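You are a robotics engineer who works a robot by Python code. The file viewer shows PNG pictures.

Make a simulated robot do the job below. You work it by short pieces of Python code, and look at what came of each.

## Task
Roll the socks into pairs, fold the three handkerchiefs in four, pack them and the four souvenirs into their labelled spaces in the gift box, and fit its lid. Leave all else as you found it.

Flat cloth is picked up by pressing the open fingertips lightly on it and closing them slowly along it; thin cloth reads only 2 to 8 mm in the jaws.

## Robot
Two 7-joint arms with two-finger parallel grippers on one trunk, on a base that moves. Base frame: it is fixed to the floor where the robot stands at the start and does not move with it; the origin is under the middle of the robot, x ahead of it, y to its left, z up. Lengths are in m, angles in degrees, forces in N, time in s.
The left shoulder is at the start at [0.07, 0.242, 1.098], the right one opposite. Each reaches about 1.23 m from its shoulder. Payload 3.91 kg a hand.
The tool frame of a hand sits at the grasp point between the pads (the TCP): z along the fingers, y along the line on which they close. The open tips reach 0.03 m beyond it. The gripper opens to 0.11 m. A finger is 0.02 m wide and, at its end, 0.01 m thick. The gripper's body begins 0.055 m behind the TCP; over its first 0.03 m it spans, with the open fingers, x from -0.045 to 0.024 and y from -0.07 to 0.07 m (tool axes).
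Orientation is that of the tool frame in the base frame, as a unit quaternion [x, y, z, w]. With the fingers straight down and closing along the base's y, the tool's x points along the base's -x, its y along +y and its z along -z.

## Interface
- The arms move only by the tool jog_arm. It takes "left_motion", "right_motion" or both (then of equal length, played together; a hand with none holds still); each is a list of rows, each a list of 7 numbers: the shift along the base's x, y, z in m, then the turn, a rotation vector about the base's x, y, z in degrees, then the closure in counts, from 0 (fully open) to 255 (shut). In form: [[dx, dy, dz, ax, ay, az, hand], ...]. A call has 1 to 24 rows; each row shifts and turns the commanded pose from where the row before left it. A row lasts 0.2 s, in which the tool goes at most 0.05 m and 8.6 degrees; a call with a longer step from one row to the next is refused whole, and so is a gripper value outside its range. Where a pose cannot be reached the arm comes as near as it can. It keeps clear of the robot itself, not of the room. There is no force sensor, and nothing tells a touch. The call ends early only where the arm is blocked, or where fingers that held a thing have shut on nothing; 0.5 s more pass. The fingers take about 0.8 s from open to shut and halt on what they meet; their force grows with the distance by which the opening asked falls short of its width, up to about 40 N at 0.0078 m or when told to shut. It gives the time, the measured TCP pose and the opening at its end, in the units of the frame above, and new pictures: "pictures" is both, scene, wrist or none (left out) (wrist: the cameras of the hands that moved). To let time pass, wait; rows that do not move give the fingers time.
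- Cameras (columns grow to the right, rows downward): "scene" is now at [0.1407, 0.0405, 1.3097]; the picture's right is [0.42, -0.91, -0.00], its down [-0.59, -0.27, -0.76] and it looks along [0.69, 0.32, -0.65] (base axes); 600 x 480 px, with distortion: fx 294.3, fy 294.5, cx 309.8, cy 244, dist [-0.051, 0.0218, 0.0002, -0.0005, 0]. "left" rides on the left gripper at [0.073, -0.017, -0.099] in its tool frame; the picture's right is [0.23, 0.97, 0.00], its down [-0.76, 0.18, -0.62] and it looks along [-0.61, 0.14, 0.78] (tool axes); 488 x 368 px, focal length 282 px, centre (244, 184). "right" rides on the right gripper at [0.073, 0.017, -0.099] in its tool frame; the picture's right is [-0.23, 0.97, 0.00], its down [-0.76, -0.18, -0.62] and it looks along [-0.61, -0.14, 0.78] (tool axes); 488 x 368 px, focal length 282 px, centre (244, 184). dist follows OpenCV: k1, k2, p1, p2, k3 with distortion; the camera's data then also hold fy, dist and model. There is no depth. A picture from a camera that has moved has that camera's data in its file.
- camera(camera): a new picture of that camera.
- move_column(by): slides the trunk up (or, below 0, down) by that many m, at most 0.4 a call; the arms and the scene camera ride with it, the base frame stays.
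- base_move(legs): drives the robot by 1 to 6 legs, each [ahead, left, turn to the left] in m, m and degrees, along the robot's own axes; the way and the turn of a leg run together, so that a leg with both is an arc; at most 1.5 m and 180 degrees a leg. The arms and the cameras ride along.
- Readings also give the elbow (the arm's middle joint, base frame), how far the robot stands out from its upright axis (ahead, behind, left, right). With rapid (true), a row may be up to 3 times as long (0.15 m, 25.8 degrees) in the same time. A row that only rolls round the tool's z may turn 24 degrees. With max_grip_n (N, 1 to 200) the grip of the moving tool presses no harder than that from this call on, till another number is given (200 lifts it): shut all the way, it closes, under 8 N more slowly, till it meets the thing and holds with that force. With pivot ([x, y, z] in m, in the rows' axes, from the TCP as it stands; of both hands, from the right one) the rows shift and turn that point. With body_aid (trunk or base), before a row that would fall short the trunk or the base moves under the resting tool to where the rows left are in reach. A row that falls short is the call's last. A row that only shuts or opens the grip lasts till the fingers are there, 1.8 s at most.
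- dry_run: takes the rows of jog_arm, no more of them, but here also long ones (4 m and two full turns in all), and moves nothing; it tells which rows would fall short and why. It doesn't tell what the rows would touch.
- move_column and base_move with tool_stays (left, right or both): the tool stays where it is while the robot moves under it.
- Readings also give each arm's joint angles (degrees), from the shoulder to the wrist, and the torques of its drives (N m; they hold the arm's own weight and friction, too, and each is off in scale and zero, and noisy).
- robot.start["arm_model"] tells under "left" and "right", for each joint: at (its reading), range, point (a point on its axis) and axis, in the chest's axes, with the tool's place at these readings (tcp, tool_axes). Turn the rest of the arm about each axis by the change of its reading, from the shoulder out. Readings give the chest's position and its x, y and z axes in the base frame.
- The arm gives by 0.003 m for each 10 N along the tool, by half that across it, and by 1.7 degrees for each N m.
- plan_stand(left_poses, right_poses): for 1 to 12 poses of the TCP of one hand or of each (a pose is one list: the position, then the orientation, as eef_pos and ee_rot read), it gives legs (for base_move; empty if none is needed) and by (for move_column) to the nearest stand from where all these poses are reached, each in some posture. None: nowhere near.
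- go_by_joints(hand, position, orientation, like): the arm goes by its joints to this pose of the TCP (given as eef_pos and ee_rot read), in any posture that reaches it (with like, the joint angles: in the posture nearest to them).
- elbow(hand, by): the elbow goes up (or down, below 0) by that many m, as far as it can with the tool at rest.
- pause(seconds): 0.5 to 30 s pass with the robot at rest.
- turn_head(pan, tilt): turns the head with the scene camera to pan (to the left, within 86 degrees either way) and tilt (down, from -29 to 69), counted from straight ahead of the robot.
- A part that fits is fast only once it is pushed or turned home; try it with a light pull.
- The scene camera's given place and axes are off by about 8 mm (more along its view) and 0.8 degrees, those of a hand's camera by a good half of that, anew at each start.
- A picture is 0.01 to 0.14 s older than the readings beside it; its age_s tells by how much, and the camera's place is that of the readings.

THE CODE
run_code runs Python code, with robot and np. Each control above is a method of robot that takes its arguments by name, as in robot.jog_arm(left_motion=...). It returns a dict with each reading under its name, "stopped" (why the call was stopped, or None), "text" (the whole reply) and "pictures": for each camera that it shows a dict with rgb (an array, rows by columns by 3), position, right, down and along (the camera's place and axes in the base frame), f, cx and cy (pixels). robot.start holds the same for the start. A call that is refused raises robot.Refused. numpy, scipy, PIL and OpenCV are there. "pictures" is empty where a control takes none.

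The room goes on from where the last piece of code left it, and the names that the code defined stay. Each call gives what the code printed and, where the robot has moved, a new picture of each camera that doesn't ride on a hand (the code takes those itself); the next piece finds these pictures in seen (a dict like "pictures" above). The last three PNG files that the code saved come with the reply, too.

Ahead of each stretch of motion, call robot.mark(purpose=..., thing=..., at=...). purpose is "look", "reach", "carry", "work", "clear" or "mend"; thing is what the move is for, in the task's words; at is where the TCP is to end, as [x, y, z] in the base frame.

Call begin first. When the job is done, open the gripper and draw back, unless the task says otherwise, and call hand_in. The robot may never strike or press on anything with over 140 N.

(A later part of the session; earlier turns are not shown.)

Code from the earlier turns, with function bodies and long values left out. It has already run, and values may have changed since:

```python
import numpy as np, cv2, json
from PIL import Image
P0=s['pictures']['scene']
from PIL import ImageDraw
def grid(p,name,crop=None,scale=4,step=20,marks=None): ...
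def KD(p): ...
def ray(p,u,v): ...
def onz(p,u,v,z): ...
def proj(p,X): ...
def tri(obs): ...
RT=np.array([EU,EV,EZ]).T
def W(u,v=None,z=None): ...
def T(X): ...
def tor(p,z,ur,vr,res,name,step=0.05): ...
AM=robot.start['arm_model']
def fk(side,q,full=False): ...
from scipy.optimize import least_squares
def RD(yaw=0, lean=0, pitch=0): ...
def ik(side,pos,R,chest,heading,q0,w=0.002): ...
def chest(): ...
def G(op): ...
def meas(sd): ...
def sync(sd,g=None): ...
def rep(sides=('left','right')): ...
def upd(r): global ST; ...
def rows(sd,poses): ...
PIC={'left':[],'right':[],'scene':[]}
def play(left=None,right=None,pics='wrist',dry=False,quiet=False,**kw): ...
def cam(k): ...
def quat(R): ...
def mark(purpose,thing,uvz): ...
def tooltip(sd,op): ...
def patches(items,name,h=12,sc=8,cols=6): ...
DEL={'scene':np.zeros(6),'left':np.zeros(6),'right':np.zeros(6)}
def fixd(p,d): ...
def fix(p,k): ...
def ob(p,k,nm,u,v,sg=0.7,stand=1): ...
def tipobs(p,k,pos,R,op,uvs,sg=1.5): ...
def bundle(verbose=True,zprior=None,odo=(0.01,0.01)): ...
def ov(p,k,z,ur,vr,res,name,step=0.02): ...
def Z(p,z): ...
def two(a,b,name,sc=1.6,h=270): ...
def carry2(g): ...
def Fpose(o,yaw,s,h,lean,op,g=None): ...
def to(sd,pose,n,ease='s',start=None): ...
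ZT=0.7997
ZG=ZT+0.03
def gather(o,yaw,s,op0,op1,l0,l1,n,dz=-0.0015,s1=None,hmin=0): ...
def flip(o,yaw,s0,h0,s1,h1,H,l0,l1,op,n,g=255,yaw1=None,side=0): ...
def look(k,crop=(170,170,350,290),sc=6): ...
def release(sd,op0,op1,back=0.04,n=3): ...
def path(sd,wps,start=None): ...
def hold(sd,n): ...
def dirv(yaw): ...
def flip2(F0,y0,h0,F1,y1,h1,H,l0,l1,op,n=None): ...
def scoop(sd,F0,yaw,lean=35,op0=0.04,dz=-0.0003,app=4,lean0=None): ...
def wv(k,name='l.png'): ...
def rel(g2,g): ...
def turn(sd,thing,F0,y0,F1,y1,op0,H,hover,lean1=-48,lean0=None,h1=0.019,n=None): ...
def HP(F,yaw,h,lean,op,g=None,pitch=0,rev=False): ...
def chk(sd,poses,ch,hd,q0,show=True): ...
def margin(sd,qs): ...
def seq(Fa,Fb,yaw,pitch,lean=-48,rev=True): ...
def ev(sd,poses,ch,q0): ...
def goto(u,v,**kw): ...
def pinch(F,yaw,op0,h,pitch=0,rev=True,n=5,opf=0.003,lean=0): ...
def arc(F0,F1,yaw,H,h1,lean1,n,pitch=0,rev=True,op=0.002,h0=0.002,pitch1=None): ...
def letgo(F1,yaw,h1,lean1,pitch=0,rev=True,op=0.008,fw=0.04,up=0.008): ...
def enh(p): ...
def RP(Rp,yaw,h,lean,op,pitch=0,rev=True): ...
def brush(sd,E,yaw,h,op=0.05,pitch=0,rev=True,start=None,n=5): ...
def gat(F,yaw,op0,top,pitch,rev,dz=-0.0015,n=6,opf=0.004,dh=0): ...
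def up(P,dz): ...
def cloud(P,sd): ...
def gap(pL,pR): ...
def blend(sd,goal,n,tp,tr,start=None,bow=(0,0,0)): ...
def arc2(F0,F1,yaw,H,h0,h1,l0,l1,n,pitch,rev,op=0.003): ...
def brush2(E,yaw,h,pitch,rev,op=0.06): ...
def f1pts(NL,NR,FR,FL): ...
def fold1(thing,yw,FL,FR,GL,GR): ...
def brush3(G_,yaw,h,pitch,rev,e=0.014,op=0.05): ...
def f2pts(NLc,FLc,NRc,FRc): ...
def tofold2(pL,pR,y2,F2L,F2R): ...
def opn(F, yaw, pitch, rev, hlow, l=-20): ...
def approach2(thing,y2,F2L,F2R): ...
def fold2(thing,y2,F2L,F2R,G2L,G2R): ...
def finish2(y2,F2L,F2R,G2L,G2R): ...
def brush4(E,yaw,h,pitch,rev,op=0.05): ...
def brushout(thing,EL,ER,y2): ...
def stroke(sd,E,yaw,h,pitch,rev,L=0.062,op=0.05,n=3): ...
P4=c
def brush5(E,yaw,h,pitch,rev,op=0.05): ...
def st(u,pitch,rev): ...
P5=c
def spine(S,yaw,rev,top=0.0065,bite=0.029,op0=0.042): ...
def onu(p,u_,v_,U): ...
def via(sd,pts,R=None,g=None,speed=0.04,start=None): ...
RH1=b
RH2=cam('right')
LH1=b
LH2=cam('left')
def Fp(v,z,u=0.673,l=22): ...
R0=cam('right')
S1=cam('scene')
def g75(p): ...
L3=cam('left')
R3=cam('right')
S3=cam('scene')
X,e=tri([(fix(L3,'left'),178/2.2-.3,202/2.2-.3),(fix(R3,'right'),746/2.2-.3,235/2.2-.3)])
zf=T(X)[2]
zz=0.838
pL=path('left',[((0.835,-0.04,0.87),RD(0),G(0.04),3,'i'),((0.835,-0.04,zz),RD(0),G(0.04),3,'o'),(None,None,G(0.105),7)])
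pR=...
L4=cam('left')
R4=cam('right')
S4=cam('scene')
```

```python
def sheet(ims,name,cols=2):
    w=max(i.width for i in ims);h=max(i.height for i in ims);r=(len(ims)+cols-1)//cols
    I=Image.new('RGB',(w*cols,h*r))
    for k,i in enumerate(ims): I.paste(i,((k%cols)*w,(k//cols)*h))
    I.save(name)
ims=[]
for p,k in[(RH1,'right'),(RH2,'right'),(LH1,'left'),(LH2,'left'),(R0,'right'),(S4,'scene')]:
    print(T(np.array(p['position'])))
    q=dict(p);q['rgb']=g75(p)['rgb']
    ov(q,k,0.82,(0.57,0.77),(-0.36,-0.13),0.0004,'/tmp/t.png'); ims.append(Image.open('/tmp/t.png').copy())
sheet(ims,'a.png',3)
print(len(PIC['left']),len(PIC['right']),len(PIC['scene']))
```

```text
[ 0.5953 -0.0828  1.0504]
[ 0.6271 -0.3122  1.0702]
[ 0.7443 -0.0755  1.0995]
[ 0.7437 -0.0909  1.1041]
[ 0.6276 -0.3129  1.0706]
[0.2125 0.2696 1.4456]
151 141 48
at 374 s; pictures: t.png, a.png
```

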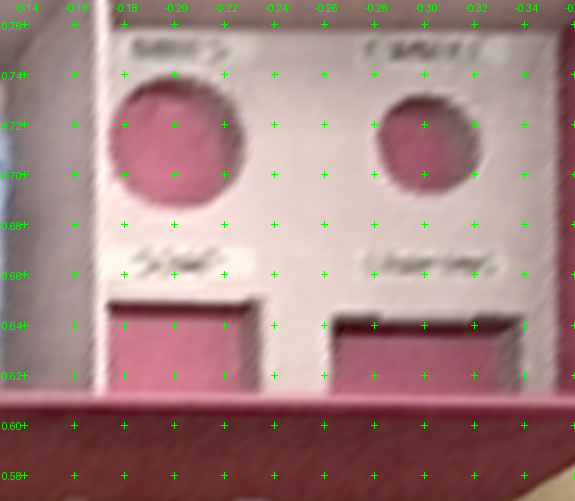

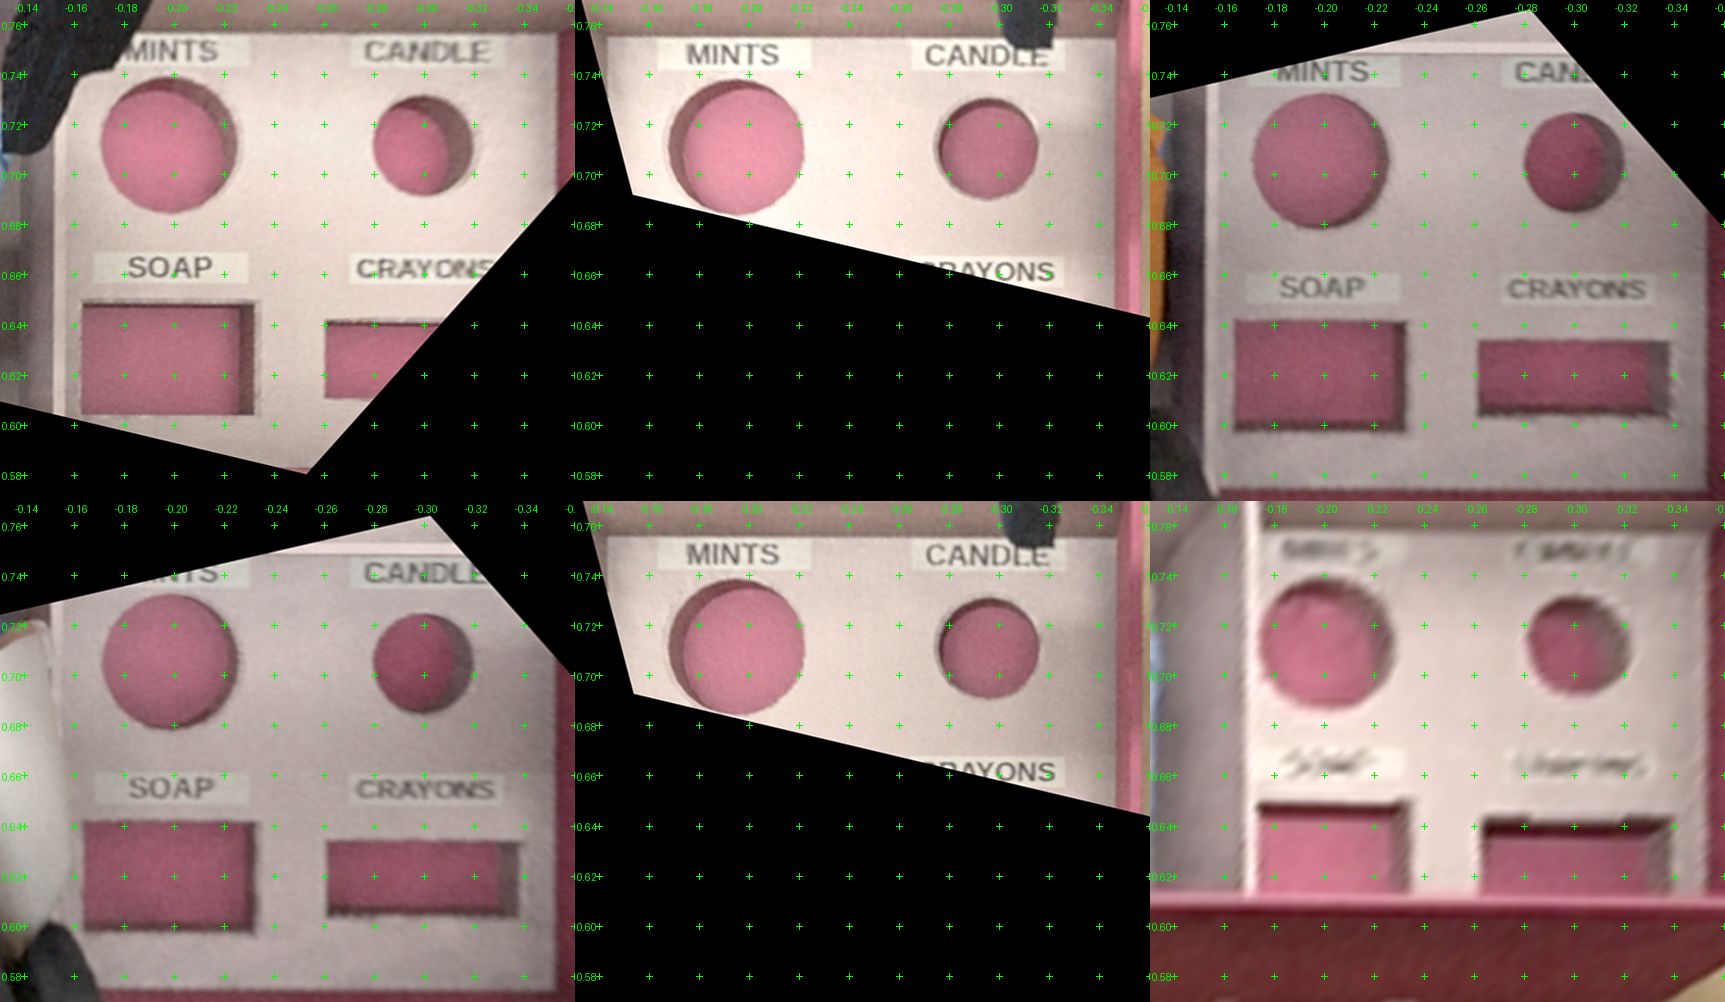

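```python
print(DEL)
# finger profile from the right camera, on the plane x=+0.01 of the tool
p=fix(R4,'right'); tp,tR=meas('right')
ys=np.arange(-0.09,0.09,0.00015); zs=np.arange(0.04,-0.06,-0.00015)
Y,Zz=np.meshgrid(ys,zs); X=tp+np.c_[np.full(Y.size,0.01),Y.ravel(),Zz.ravel()]@tR.T
uv=proj(p,X).astype(np.float32)
im=cv2.remap(g75(R4)['rgb'],uv[:,0].reshape(Y.shape),uv[:,1].reshape(Y.shape),cv2.INTER_CUBIC)
I=Image.fromarray(im);d=ImageDraw.Draw(I)
for y in np.arange(-0.09,0.09,0.01):
    for z in np.arange(0.04,-0.06,-0.01):
        a=(y+0.09)/0.00015;b=(0.04-z)/0.00015; d.line([(a-3,b),(a+3,b)],fill=(0,255,0));d.line([(a,b-3),(a,b+3)],fill=(0,255,0))
    d.text((a,2),'%.2f'%y,fill=(0,255,0))
for z in np.arange(0.04,-0.06,-0.01): d.text((2,(0.04-z)/0.00015),'%.2f'%z,fill=(0,255,0))
I.save('a.png')
# saved pictures that show the souvenirs
for nm,X in dict(candle=(1.18,0.08,0.82),cray=(1.04,0.12,0.82),soap=(1.03,0,0.82),mints=(1.16,-0.58,0.82)).items():
    for k in('left','right'):
        o=[]
        for i,q in enumerate(PIC[k]):
            c=np.array(q['position']); dd=W(X)-c
            if dd@np.array(q['along'])>0.05:
                u,v=proj(q,W(X))[0]
                if 10<u<478 and 10<v<205: o.append((i,round(float(np.linalg.norm(dd)),2),int(u),int(v)))
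        print(nm,k,sorted(o,key=lambda t:t[1])[:6])
ims=[]
for q in [S1,P0,P4,P5]:
    print(T(np.array(q['position'])))
    for X in [(1.18,0.08,0.82),(1.04,0.12,0.82),(1.03,0,0.82),(1.16,-0.58,0.82)]:
        ims.append((q,*proj(fix(q,'scene'),W(X))[0]))
patches(ims,'b.png',h=18,sc=8,cols=4)
```

```text
{'scene': array([-0.0059, -0.0016,  0.0098,  0.0078, -0.0068,  0.0057]), 'left': array([-0.0011,  0.0008, -0.0026, -0.003 ,  0.0039,  0.0046]), 'right': array([-0.0038, -0.0012,  0.0088, -0.0008, -0.0027, -0.0032])}
candle left [(20, 0.87, 61, 176), (21, 0.87, 61, 176)]
candle right [(41, 0.49, 155, 192), (42, 0.49, 155, 192), (47, 0.54, 105, 128), (48, 0.54, 105, 128), (53, 0.62, 99, 128), (54, 0.62, 99, 128)]
cray left [(20, 0.81, 48, 123), (21, 0.81, 48, 123)]
cray right [(20, 0.25, 164, 193), (21, 0.25, 164, 193), (35, 0.36, 176, 199), (36, 0.36, 176, 199), (41, 0.4, 118, 118), (42, 0.4, 119, 118)]
soap left [(20, 0.93, 39, 116), (21, 0.93, 39, 116)]
soap right [(35, 0.48, 152, 193), (36, 0.48, 152, 193), (41, 0.51, 90, 101), (42, 0.51, 90, 101), (47, 0.56, 35, 22), (48, 0.56, 35, 22)]
mints left [(20, 1.52, 29, 142), (21, 1.52, 29, 142)]
mints right [(41, 1.1, 68, 120), (42, 1.1, 68, 121), (53, 1.23, 11, 40), (54, 1.23, 12, 40)]
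[0.2142 0.2859 1.449 ]
[ 0.1464 -0.0027  1.3097]
[0.1424 0.5007 1.446 ]
[0.2134 0.2807 1.4455]
at 374 s; pictures: a.png, b.png
```

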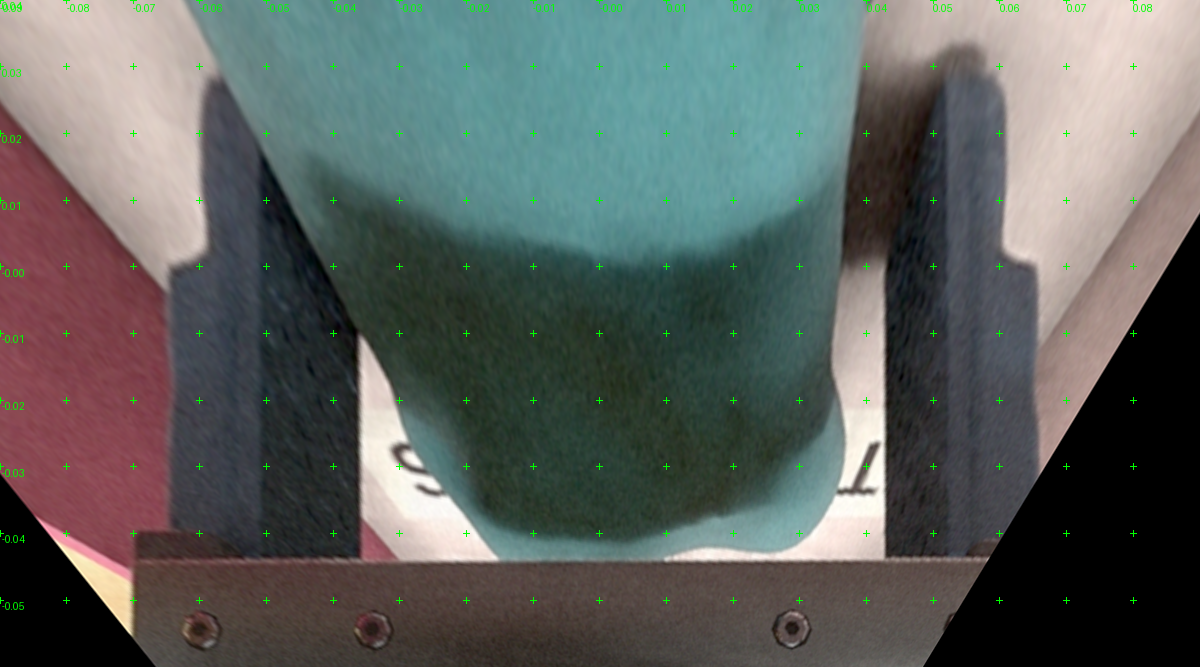

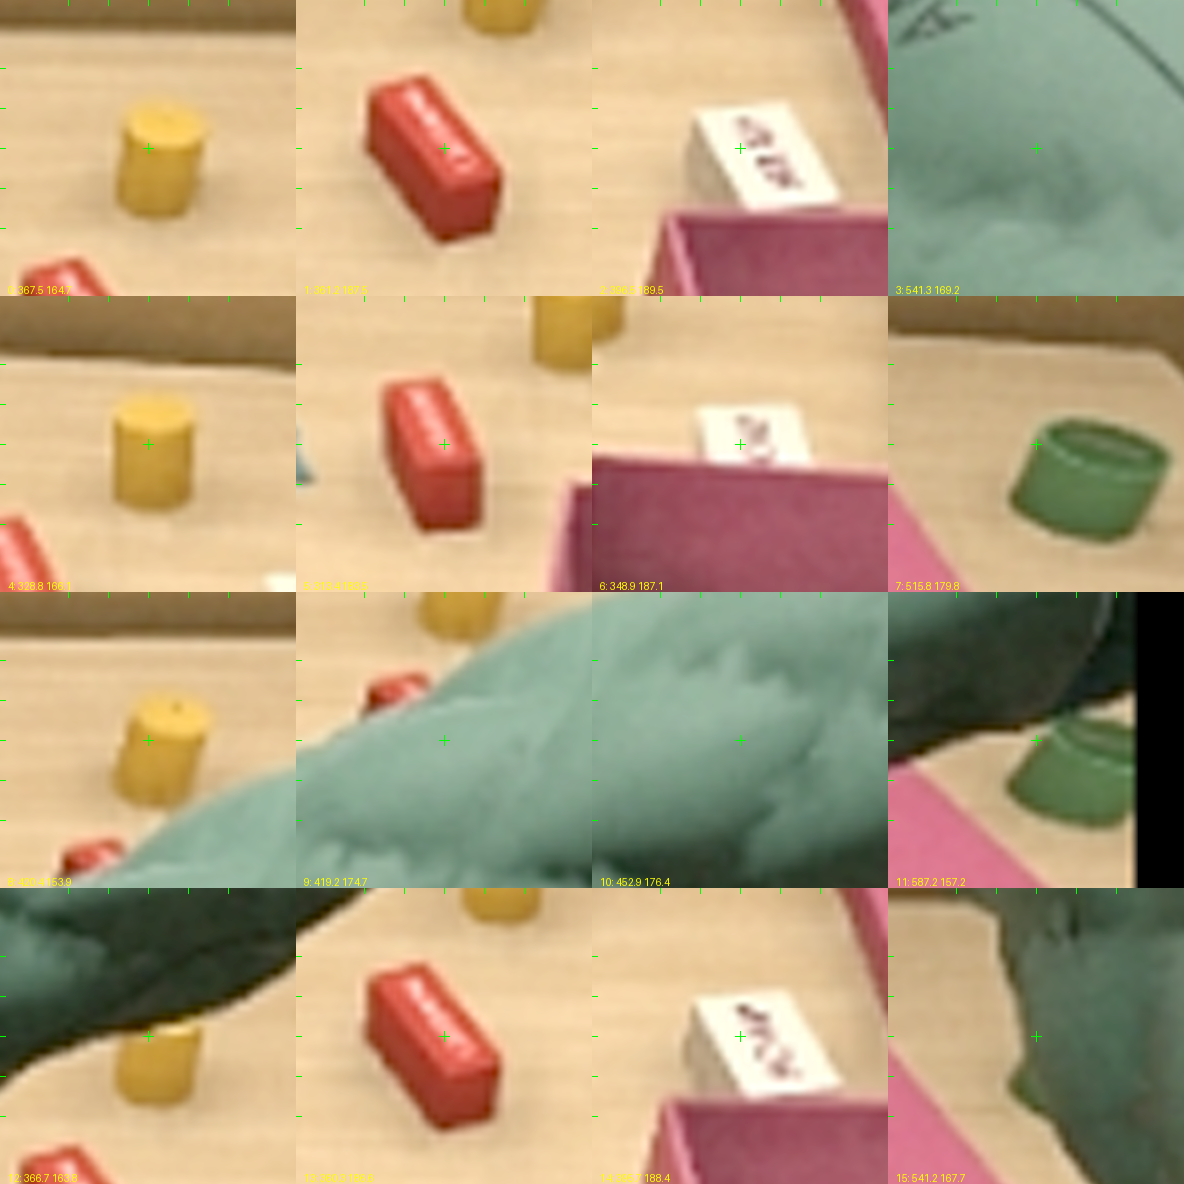

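```python
sheet([Image.fromarray(g75(q)['rgb']) for q in (PIC['right'][41],PIC['right'][20],PIC['left'][20],P0)],'a.png',2)
print(np.array(AM['left']['range']).tolist(),np.array(AM['right']['range']).tolist())
for bu,bv in[(0.18,-0.2),(0.22,-0.2)]:
    chest=W(bu+0.0135,bv,1.246)
    for sd,nm,X,yaw in[('left','soap',(1.03,0,0.85),0),('left','cray',(1.04,0.12,0.85),10),('left','candle',(1.18,0.075,0.85),0),('left','hsoap',(0.62,-0.197,0.855),-90),('left','hcray',(0.62,-0.297,0.855),-90),('left','hcandle',(0.71,-0.297,0.855),0),('left','hcandle',(0.71,-0.297,0.855),-90),('right','mints',(1.16,-0.61,0.85),-15),('right','hmints',(0.71,-0.197,0.855),-15),('left','lid',(1.14,-0.07,0.835),-90),('right','lid',(1.14,-0.51,0.835),-90),('left','lidb',(0.754,0.07,0.88),-90),('right','lidb',(0.754,-0.36,0.88),-90)]:
        q0=np.array([85,40,-95,80,85,-80,30.]) if sd=='left' else np.array([95,45,-110,80,-85,70,-120.])
        q,e,a=ik(sd,W(X),RD(yaw),chest,17.1,q0); print(bu,sd,nm,np.round(q),round(e,4),round(a,1))
```

```text
[[-66.0, 170.0], [-23.0, 147.0], [-147.0, 147.0], [2.0, 144.0], [-164.0, 164.0], [-115.0, 115.0], [-172.0, 172.0]] [[-66.0, 170.0], [-23.0, 147.0], [-147.0, 147.0], [2.0, 144.0], [-164.0, 164.0], [-115.0, 115.0], [-172.0, 172.0]]
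0.18 left soap [ 79.  39. -97.  88.  82. -76.  51.] 0.0 0.0
0.18 left cray [ 79.  46. -96.  86.  84. -75.  51.] 0.0 0.0
0.18 left candle [ 79.  30. -94.  58.  87. -77.  29.] 0.0 0.0
0.18 left hsoap [  79.   30. -108.  134.   67.  -80.   17.] 0.0 0.0
0.18 left hcray [  79.   18. -106.  127.   70.  -81.   22.] 0.0 0.0
0.18 left hcandle [ 72.  21. -96. 118.  69. -87.  99.] 0.0 0.0
0.18 left hcandle [  80.   19. -105.  118.   73.  -79.   11.] 0.0 0.0
0.18 right mints [  86.   37. -109.   59.  -81.   70. -144.] 0.0 0.0
0.18 right hmints [  85.   29. -110.  124. -107.   74.  -66.] 0.0 0.0
0.18 left lid [ 79.  24. -97.  65.  86. -76. -48.] 0.0 0.0
0.18 right lid [  87.   34. -113.   66.  -82.   67.  -59.] 0.0 0.0
0.18 left lidb [  83.   62. -105.  128.   74.  -75.  -22.] 0.0 0.0
0.18 right lidb [  85.   49. -108.  127. -105.   75.  -10.] 0.0 0.0
0.22 left soap [ 79.  42. -97.  94.  81. -76.  54.] 0.0 0.0
0.22 left cray [ 79.  50. -97.  92.  82. -75.  54.] 0.0 0.0
0.22 left candle [ 79.  34. -95.  67.  86. -76.  34.] 0.0 0.0
0.22 left hsoap [  78.   29. -109.  137.   64.  -82.   22.] 0.0 0.0
0.22 left hcray [  78.   16. -107.  130.   68.  -82.   27.] 0.0 0.0
0.22 left hcandle [ 70.  21. -96. 122.  67. -89. 103.] 0.0 0.0
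0.22 left hcandle [  80.   19. -105.  122.   72.  -80.   16.] 0.0 0.0
0.22 right mints [  87.   42. -111.   68.  -83.   69. -139.] 0.0 0.0
0.22 right hmints [  83.   29. -110.  128. -109.   76.  -62.] 0.0 0.0
0.22 left lid [ 80.  28. -98.  74.  85. -75. -43.] 0.0 0.0
0.22 right lid [  88.   38. -114.   74.  -84.   66.  -54.] 0.0 0.0
0.22 left lidb [  83.   64. -106.  132.   72.  -76.  -19.] 0.0 0.0
0.22 right lidb [  83.   50. -107.  132. -108.   77.   -6.] 0.0 0.0
at 374 s; pictures: a.png
```

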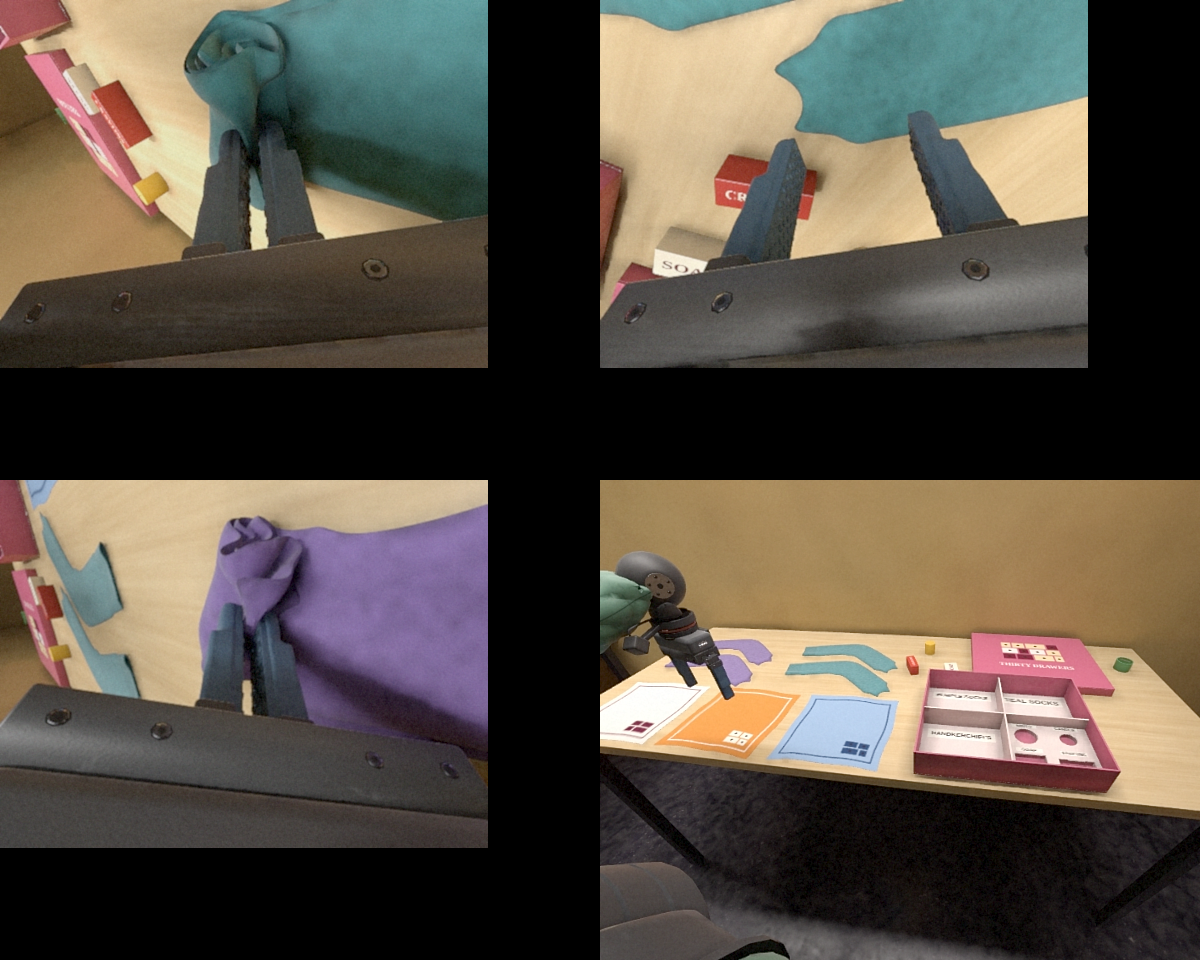

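```python
mark('clear','the rolled pairs of socks',(0.87,-0.03,0.96))
pL=via('left',[(0.835,-0.04,0.89),(0.845,-0.037,0.94),(0.875,-0.03,0.965)],g=G(0.10),speed=0.028)
pR=via('right',[(0.835,-0.246,0.89),(0.845,-0.246,0.94),(0.875,-0.24,0.965)],g=G(0.10),speed=0.028)
play(pL,pR)
L5=cam('left');R5=cam('right');S5=cam('scene')
mark('reach','the four souvenirs',(1.03,0.0,0.93))
r=goto(0.17,-0.2,tool_stays='left'); print(r['stopped']); rep()
S6=cam('scene');L6=cam('left');R6=cam('right')
sheet([Image.fromarray(g75(q)['rgb']) for q in (L5,R5,L6,R6)],'a.png',2)
grid(g75(S6),'b.png',(150,100,500,350),3.5,0)
```

```text
left uvz [ 0.8754 -0.0294  0.9649] err mm [ 0.4  0.6 -0.1] ang 0.3 op 0.1016 q [ 85.  -5. -92.  66.  86. -86.  71.] tq [56.28, -2.76, 21.24, 0.71, -0.05, -0.01, -0.04]
right uvz [ 0.876  -0.24    0.9652] err mm [1.  0.  0.2] ang 0.3 op 0.1015 q [ 102.   62. -115.   91.  -85.   75. -152.] tq [38.96, -4.27, 19.87, -0.99, 0.3, -0.25, 0.14]
base [ 0.1674 -0.1962  0.    ] 17.0
None
left uvz [ 0.8734 -0.0294  0.9653] err mm [0. 0. 0.] ang 0.0 op 0.1016 q [ 86.  47. -94. 113.  84. -84.  67.] tq [44.46, -0.54, 22.91, 0.95, -0.01, -0.01, -0.05]
right uvz [ 0.9789 -0.7174  0.9653] err mm [0. 0. 0.] ang 0.0 op 0.1015 q [ 101.   62. -115.   90.  -85.   75. -153.] tq [39.61, -4.68, 20.19, -0.22, 0.3, -0.34, 0.18]
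at 386 s; pictures: scene, a.png, b.png
```

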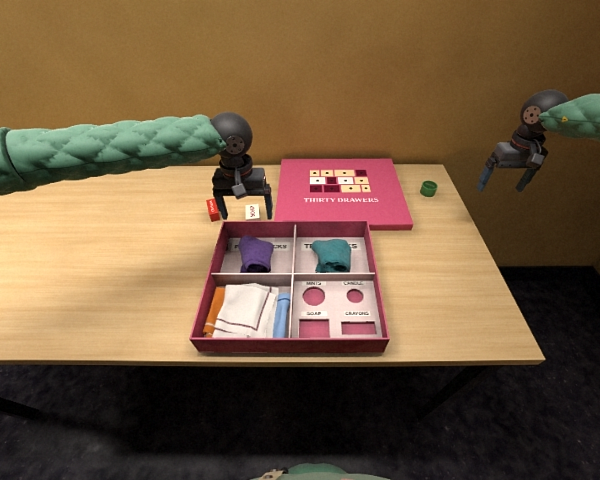

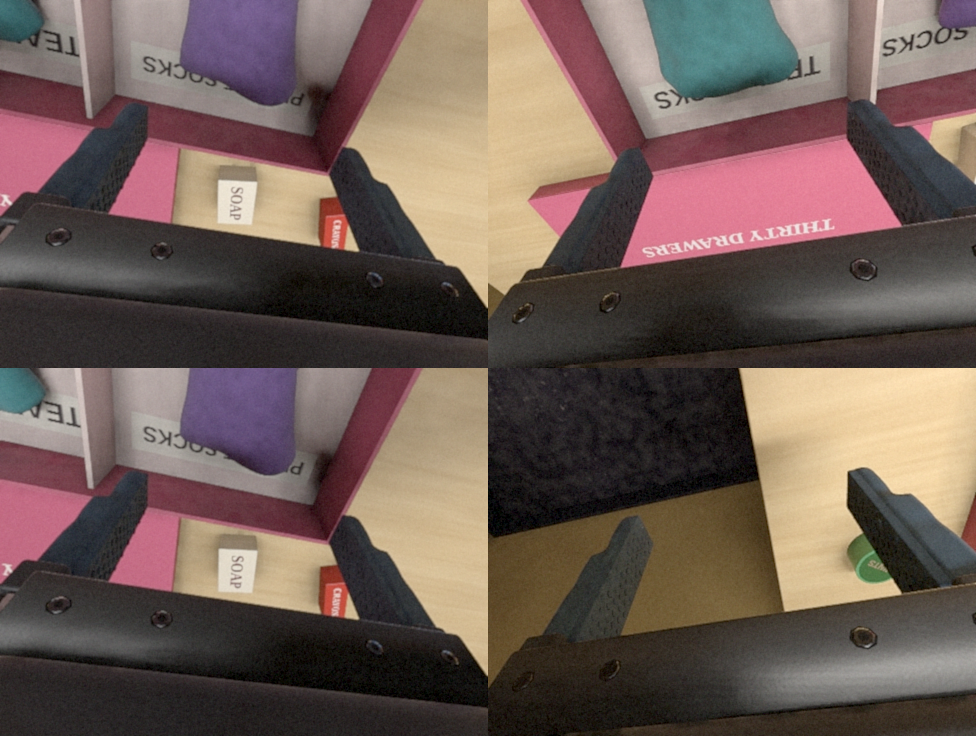

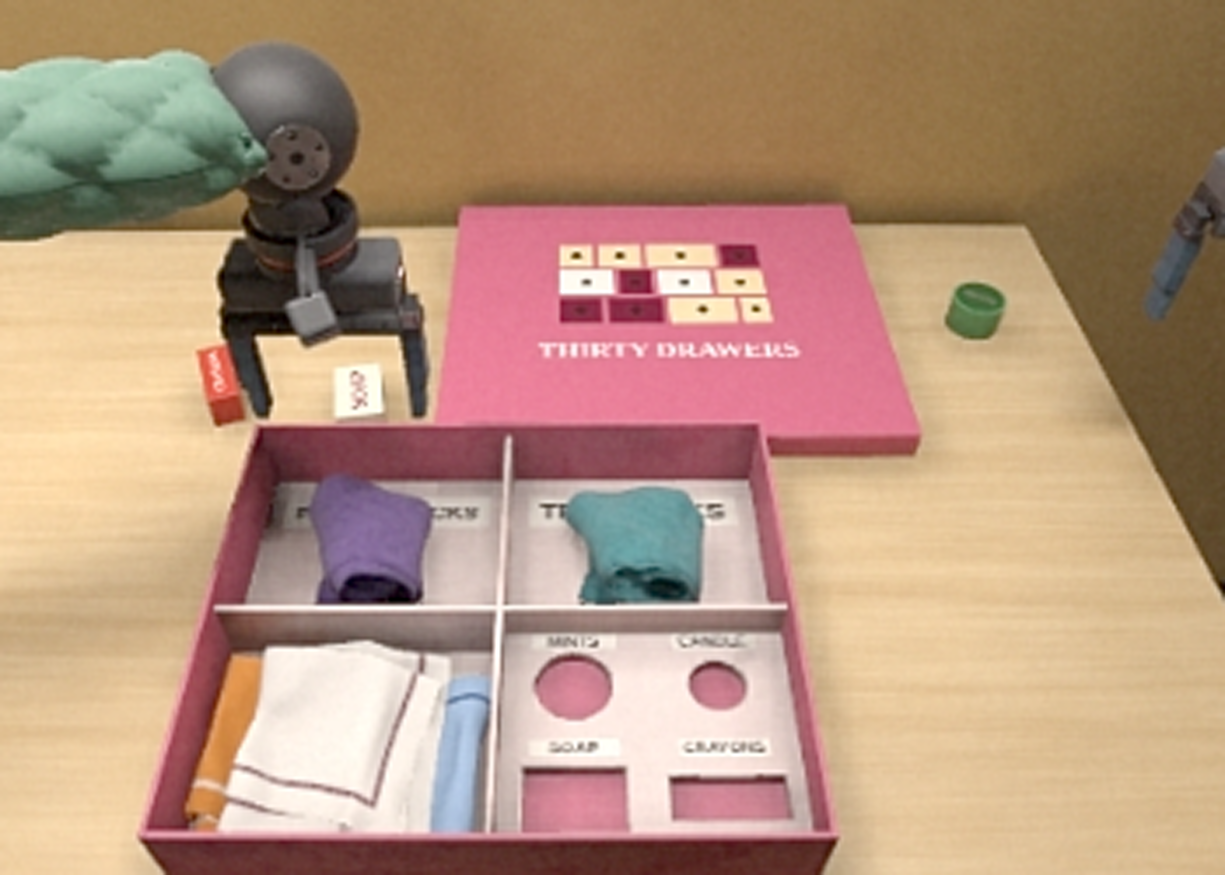

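```python
grid(g75(L6),'a.png',(200,150,370,260),7,10)
grid(g75(S6),'b.png',(198,190,272,228),14,5)
grid(g75(S6),'c1.png',(410,170,448,205),14,5); grid(g75(R6),'c2.png',(345,155,410,225),7,10)
sheet([Image.open('c1.png'),Image.open('c2.png')],'c.png')
import os; os.remove('c1.png'); os.remove('c2.png')
```

```text
at 386 s; pictures: a.png, b.png, c.png
```

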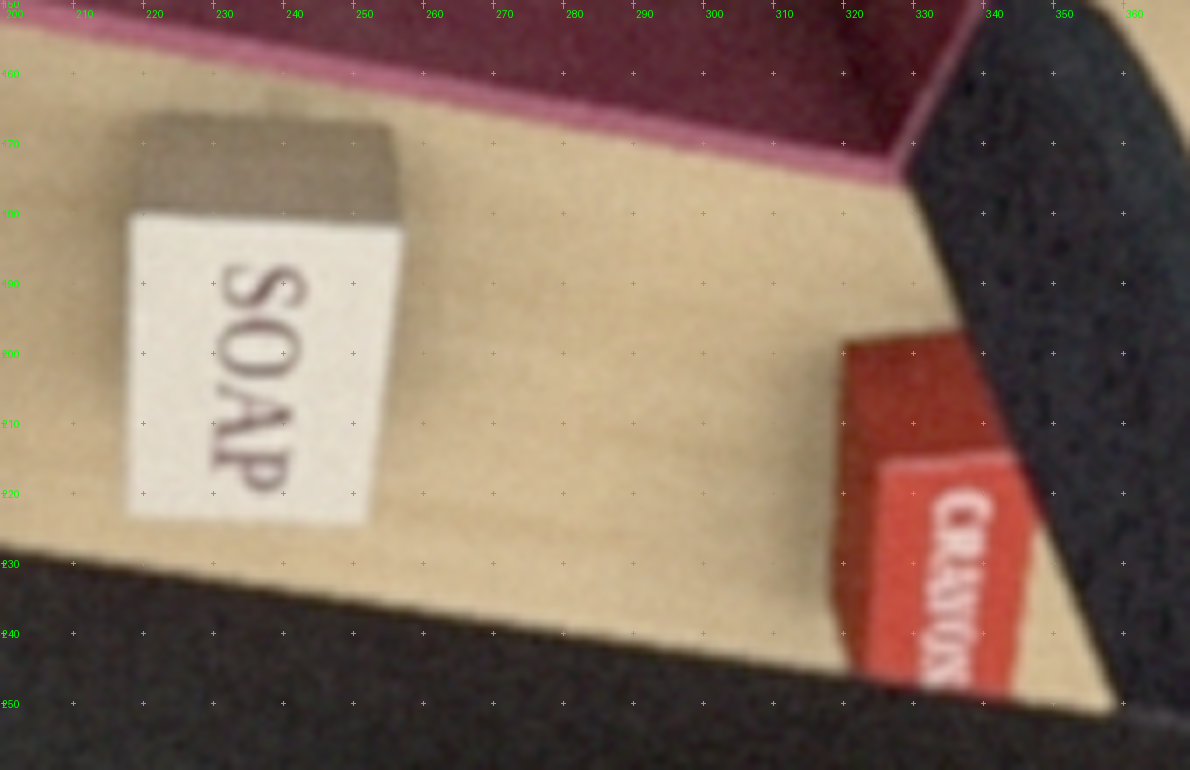

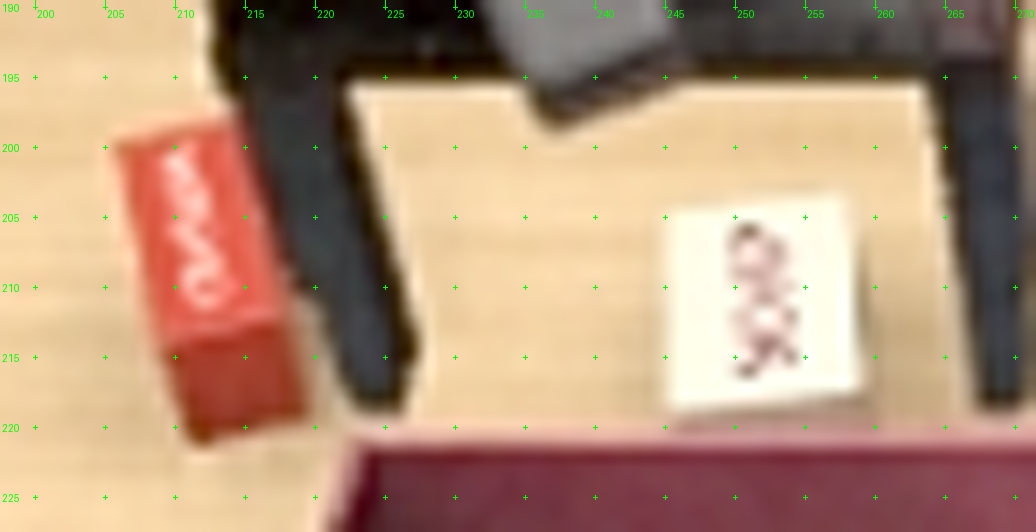

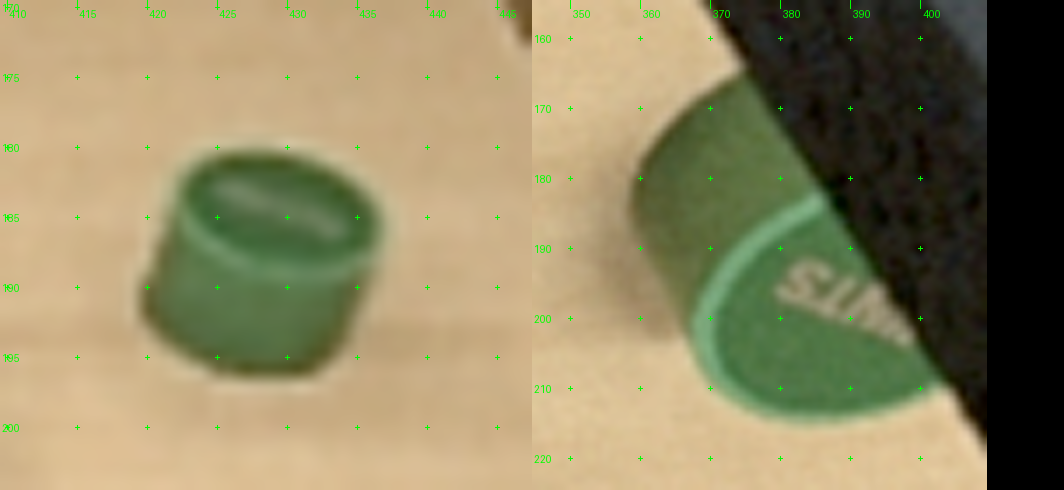

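```python
def boxpt(x,s):  # s=(along sign, side sign (+left), top?)
    u,v,yaw,Lx,Wd,H=x; c,sn=np.cos(np.radians(yaw)),np.sin(np.radians(yaw))
    a,b=s[0]*Lx/2,s[1]*Wd/2
    return W(u+a*c-b*sn,v+a*sn+b*c,ZT+H*s[2])
def fitbox(obs,x0):
    f=lambda x:np.concatenate([(proj(p,boxpt(x,s))[0]-np.array([a,b]))*w for p,s,a,b,w in obs])
    r=least_squares(f,x0,x_scale=[.01,.01,5,.01,.01,.01]); print(np.round(r.x,4),np.round(r.fun,1)); return r.x
l=fix(L6,'left'); s=fix(S6,'scene')
px=lambda X,Y,x0,y0,sc:(x0+X/sc-0.5,y0+Y/sc-0.5)
A=lambda X,Y:px(X,Y,200,150,7); B=lambda X,Y:px(X,Y,198,190,14)
SOAP=fitbox([(l,(-1,-1,1),*A(130,212),1),(l,(-1,1,1),*A(404,229),1),(l,(1,-1,1),*A(127,517),1),(l,(1,1,1),*A(366,525),1),(l,(-1,-1,0),*A(143,114),1),(l,(-1,1,0),*A(391,124),1)],[1.03,0,5,.065,.04,.03])
CRAY=fitbox([(l,(-1,-1,1),*A(880,463),1),(l,(-1,-1,0),*A(842,342),1),(l,(1,-1,0),*A(831,600),0.5),(s,(1,1,1),*B(115,145),1),(s,(1,-1,1),*B(235,118),1),(s,(-1,1,1),*B(163,345),1),(s,(-1,-1,1),*B(285,317),1),(s,(-1,1,0),*B(193,448),1),(s,(-1,-1,0),*B(310,418),1)],[1.04,0.12,15,.07,.026,.04])
for pt in[(668,208),(848,193),(668,410),(862,390)]: print(T(onz(s,*B(*pt),ZT+SOAP[5])))
def fitcyl(obs,x0):
    # obs: (pic, top?, px, py): points on the rim
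    def f(x):
        o=[]
        for p,t,a,b in obs:
            X=T(onz(p,a,b,ZT+x[3]*t)); o.append((np.hypot(X[0]-x[0],X[1]-x[1])-x[2]/2)*1000)
        return o
    r=least_squares(f,x0,x_scale=0.01); print(np.round(r.x,4),np.round(r.fun,1)); return r.x
r6=fix(R6,'right'); C=lambda X,Y:px(X,Y,410,170,14); D=lambda X,Y:px(X-532,Y,345,155,7)
MINT=fitcyl([(r6,1,*D(*q)) for q in[(815,192),(750,235),(705,288),(695,335),(715,385),(770,417),(830,421),(900,408),(940,392)]]+[(r6,0,*D(*q)) for q in[(740,75),(690,108),(645,160),(631,205)]],[1.16,-0.6,.05,.035])
fitcyl([(s,1,*C(*q)) for q in[(180,200),(205,162),(255,150),(330,168),(382,222),(355,272),(300,280),(225,256)]]+[(s,0,*C(*q)) for q in[(140,305),(180,350),(260,378),(320,368)]],[1.16,-0.6,.05,.035])
s1=fix(S1,'scene'); 
grid(g75(S1),'a.png',(355,150,385,180),18,5)
```

```text
[ 1.0158 -0.0062  8.9689  0.0668  0.0417  0.0273] [ 0.2  0.3 -0.3 -0.3  0.1 -0.1 -0.1  0.1 -0.2 -0.2  0.5  0.1]
[ 1.0377  0.125  20.576   0.0726  0.0266  0.0311] [ 0.1  0.  -0.2 -0.1 -0.1  0.4  0.2  0.3 -0.2  0.3 -0.3  0.  -0.4 -0.1  0.1 -0.1  0.2 -0. ]
[1.0479 0.0194 0.827 ]
[ 1.0524 -0.0214  0.827 ]
[0.9804 0.0095 0.827 ]
[ 0.9861 -0.0323  0.827 ]
[ 1.1393 -0.5973  0.0514  0.0303] [ 0.1 -0.2  0.2 -0.1 -0.1  0.1 -0.2 -0.   0.1 -0.  -0.2  0.1  0.2]
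[ 1.1393 -0.5968  0.0505  0.0305] [-1.1 -0.3  0.9  0.3 -1.   0.5  0.9 -0.5  0.9 -0.3  0.2 -0.4]
at 386 s; pictures: a.png
```

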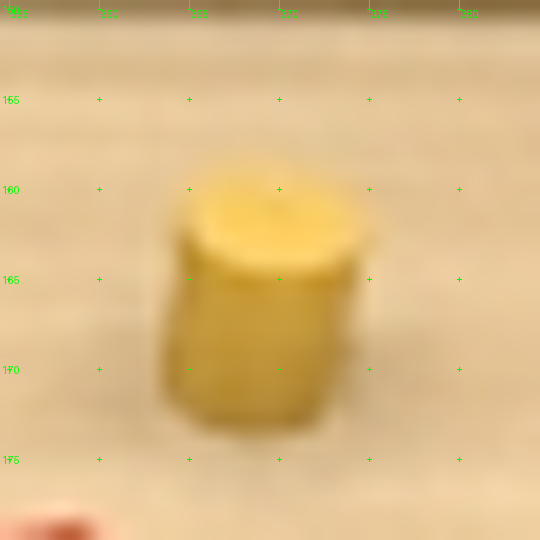

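```python
from scipy.ndimage import map_coordinates, gaussian_filter, gaussian_filter1d
def samp(p,X,ch=None):
    uv=proj(p,X); im=p['rgb'].astype(float)
    return np.stack([map_coordinates(im[...,c],[uv[:,1],uv[:,0]],order=1,mode='nearest') for c in range(3)],-1),uv
def WW(P): P=np.atleast_2d(P); return P@RT.T
print(np.allclose(WW([1,2,3])[0],W(1,2,3)))
ims=[]
for p,k in[(RH1,'right'),(RH2,'right'),(LH2,'left')]:
    q=dict(p);q['rgb']=g75(p)['rgb']
    ov(q,k,0.823,(0.67,0.75),(-0.33,-0.16),0.00012,'/tmp/t.png',0.01); ims.append(Image.open('/tmp/t.png').copy())
sheet(ims,'a.png',1)
ims=[]
for p,k in[(RH1,'right'),(LH2,'left')]:
    q=dict(p);q['rgb']=g75(p)['rgb']
    ov(q,k,0.823,(0.585,0.665),(-0.345,-0.15),0.00014,'/tmp/t.png',0.01); ims.append(Image.open('/tmp/t.png').copy())
sheet(ims,'b.png',1); os.remove('/tmp/t.png')
```

```text
True
at 386 s; pictures: b.png
```

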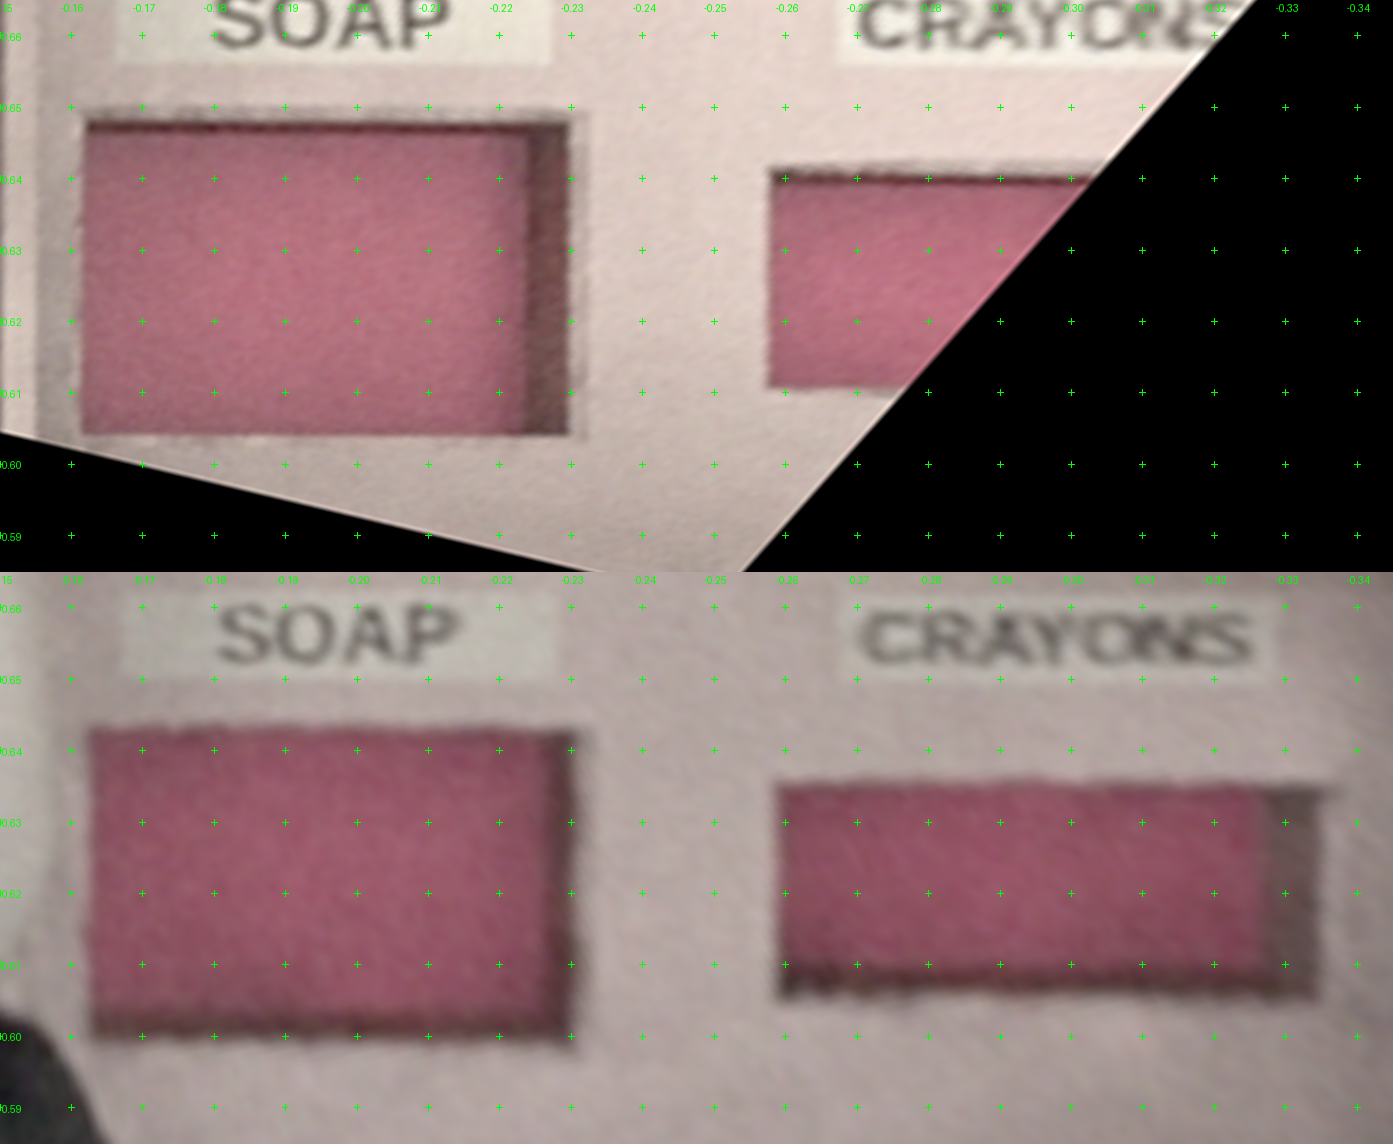

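```python
a=T(onz(r6,*D(790,280),0.83));b=T(onz(r6,*D(905,330),0.83)); print('text dir',np.degrees(np.arctan2(*(a-b)[[1,0]])))
ZK=ZG+0.0148
mark('reach','the soap and the mints',(SOAP[0],SOAP[1],ZK))
pL=via('left',[(0.97,-0.012,0.945),(SOAP[0]-0.002,SOAP[1],0.895)],R=RD(SOAP[2]),g=G(0.065),speed=0.026)
pR=via('right',[(1.09,-0.635,0.945),(MINT[0]-0.002,MINT[1],0.895)],R=RD(-25),g=G(0.075),speed=0.033)
print(len(pL),len(pR)); r=play(pL,pR,dry=True)
if 'every row' in r['text']:
    play(pL,pR); sync('left');sync('right')
    L7=cam('left');R7=cam('right');S7=cam('scene')
    grid(g75(L7),'a.png',(130,20,370,240),5,20); grid(g75(R7),'b.png',(120,20,360,240),5,20)
```

```text
text dir -129.48640446990316
8 8
every row is in reach
left uvz [ 1.0139 -0.0053  0.894 ] err mm [ 0.1  1.  -1. ] ang 0.2 op 0.0666 q [ 82.  40. -95.  92.  83. -80.  62.] tq [51.27, -0.55, 23.65, 0.91, 0.15, -0.01, -0.04]
right uvz [ 1.138  -0.5972  0.8943] err mm [ 0.7  0.1 -0.7] ang 0.2 op 0.0755 q [  92.   40. -112.   66.  -80.   71. -131.] tq [54.08, 1.86, 16.35, -1.62, 0.2, -0.19, 0.19]
at 388 s; pictures: scene, a.png, b.png
```

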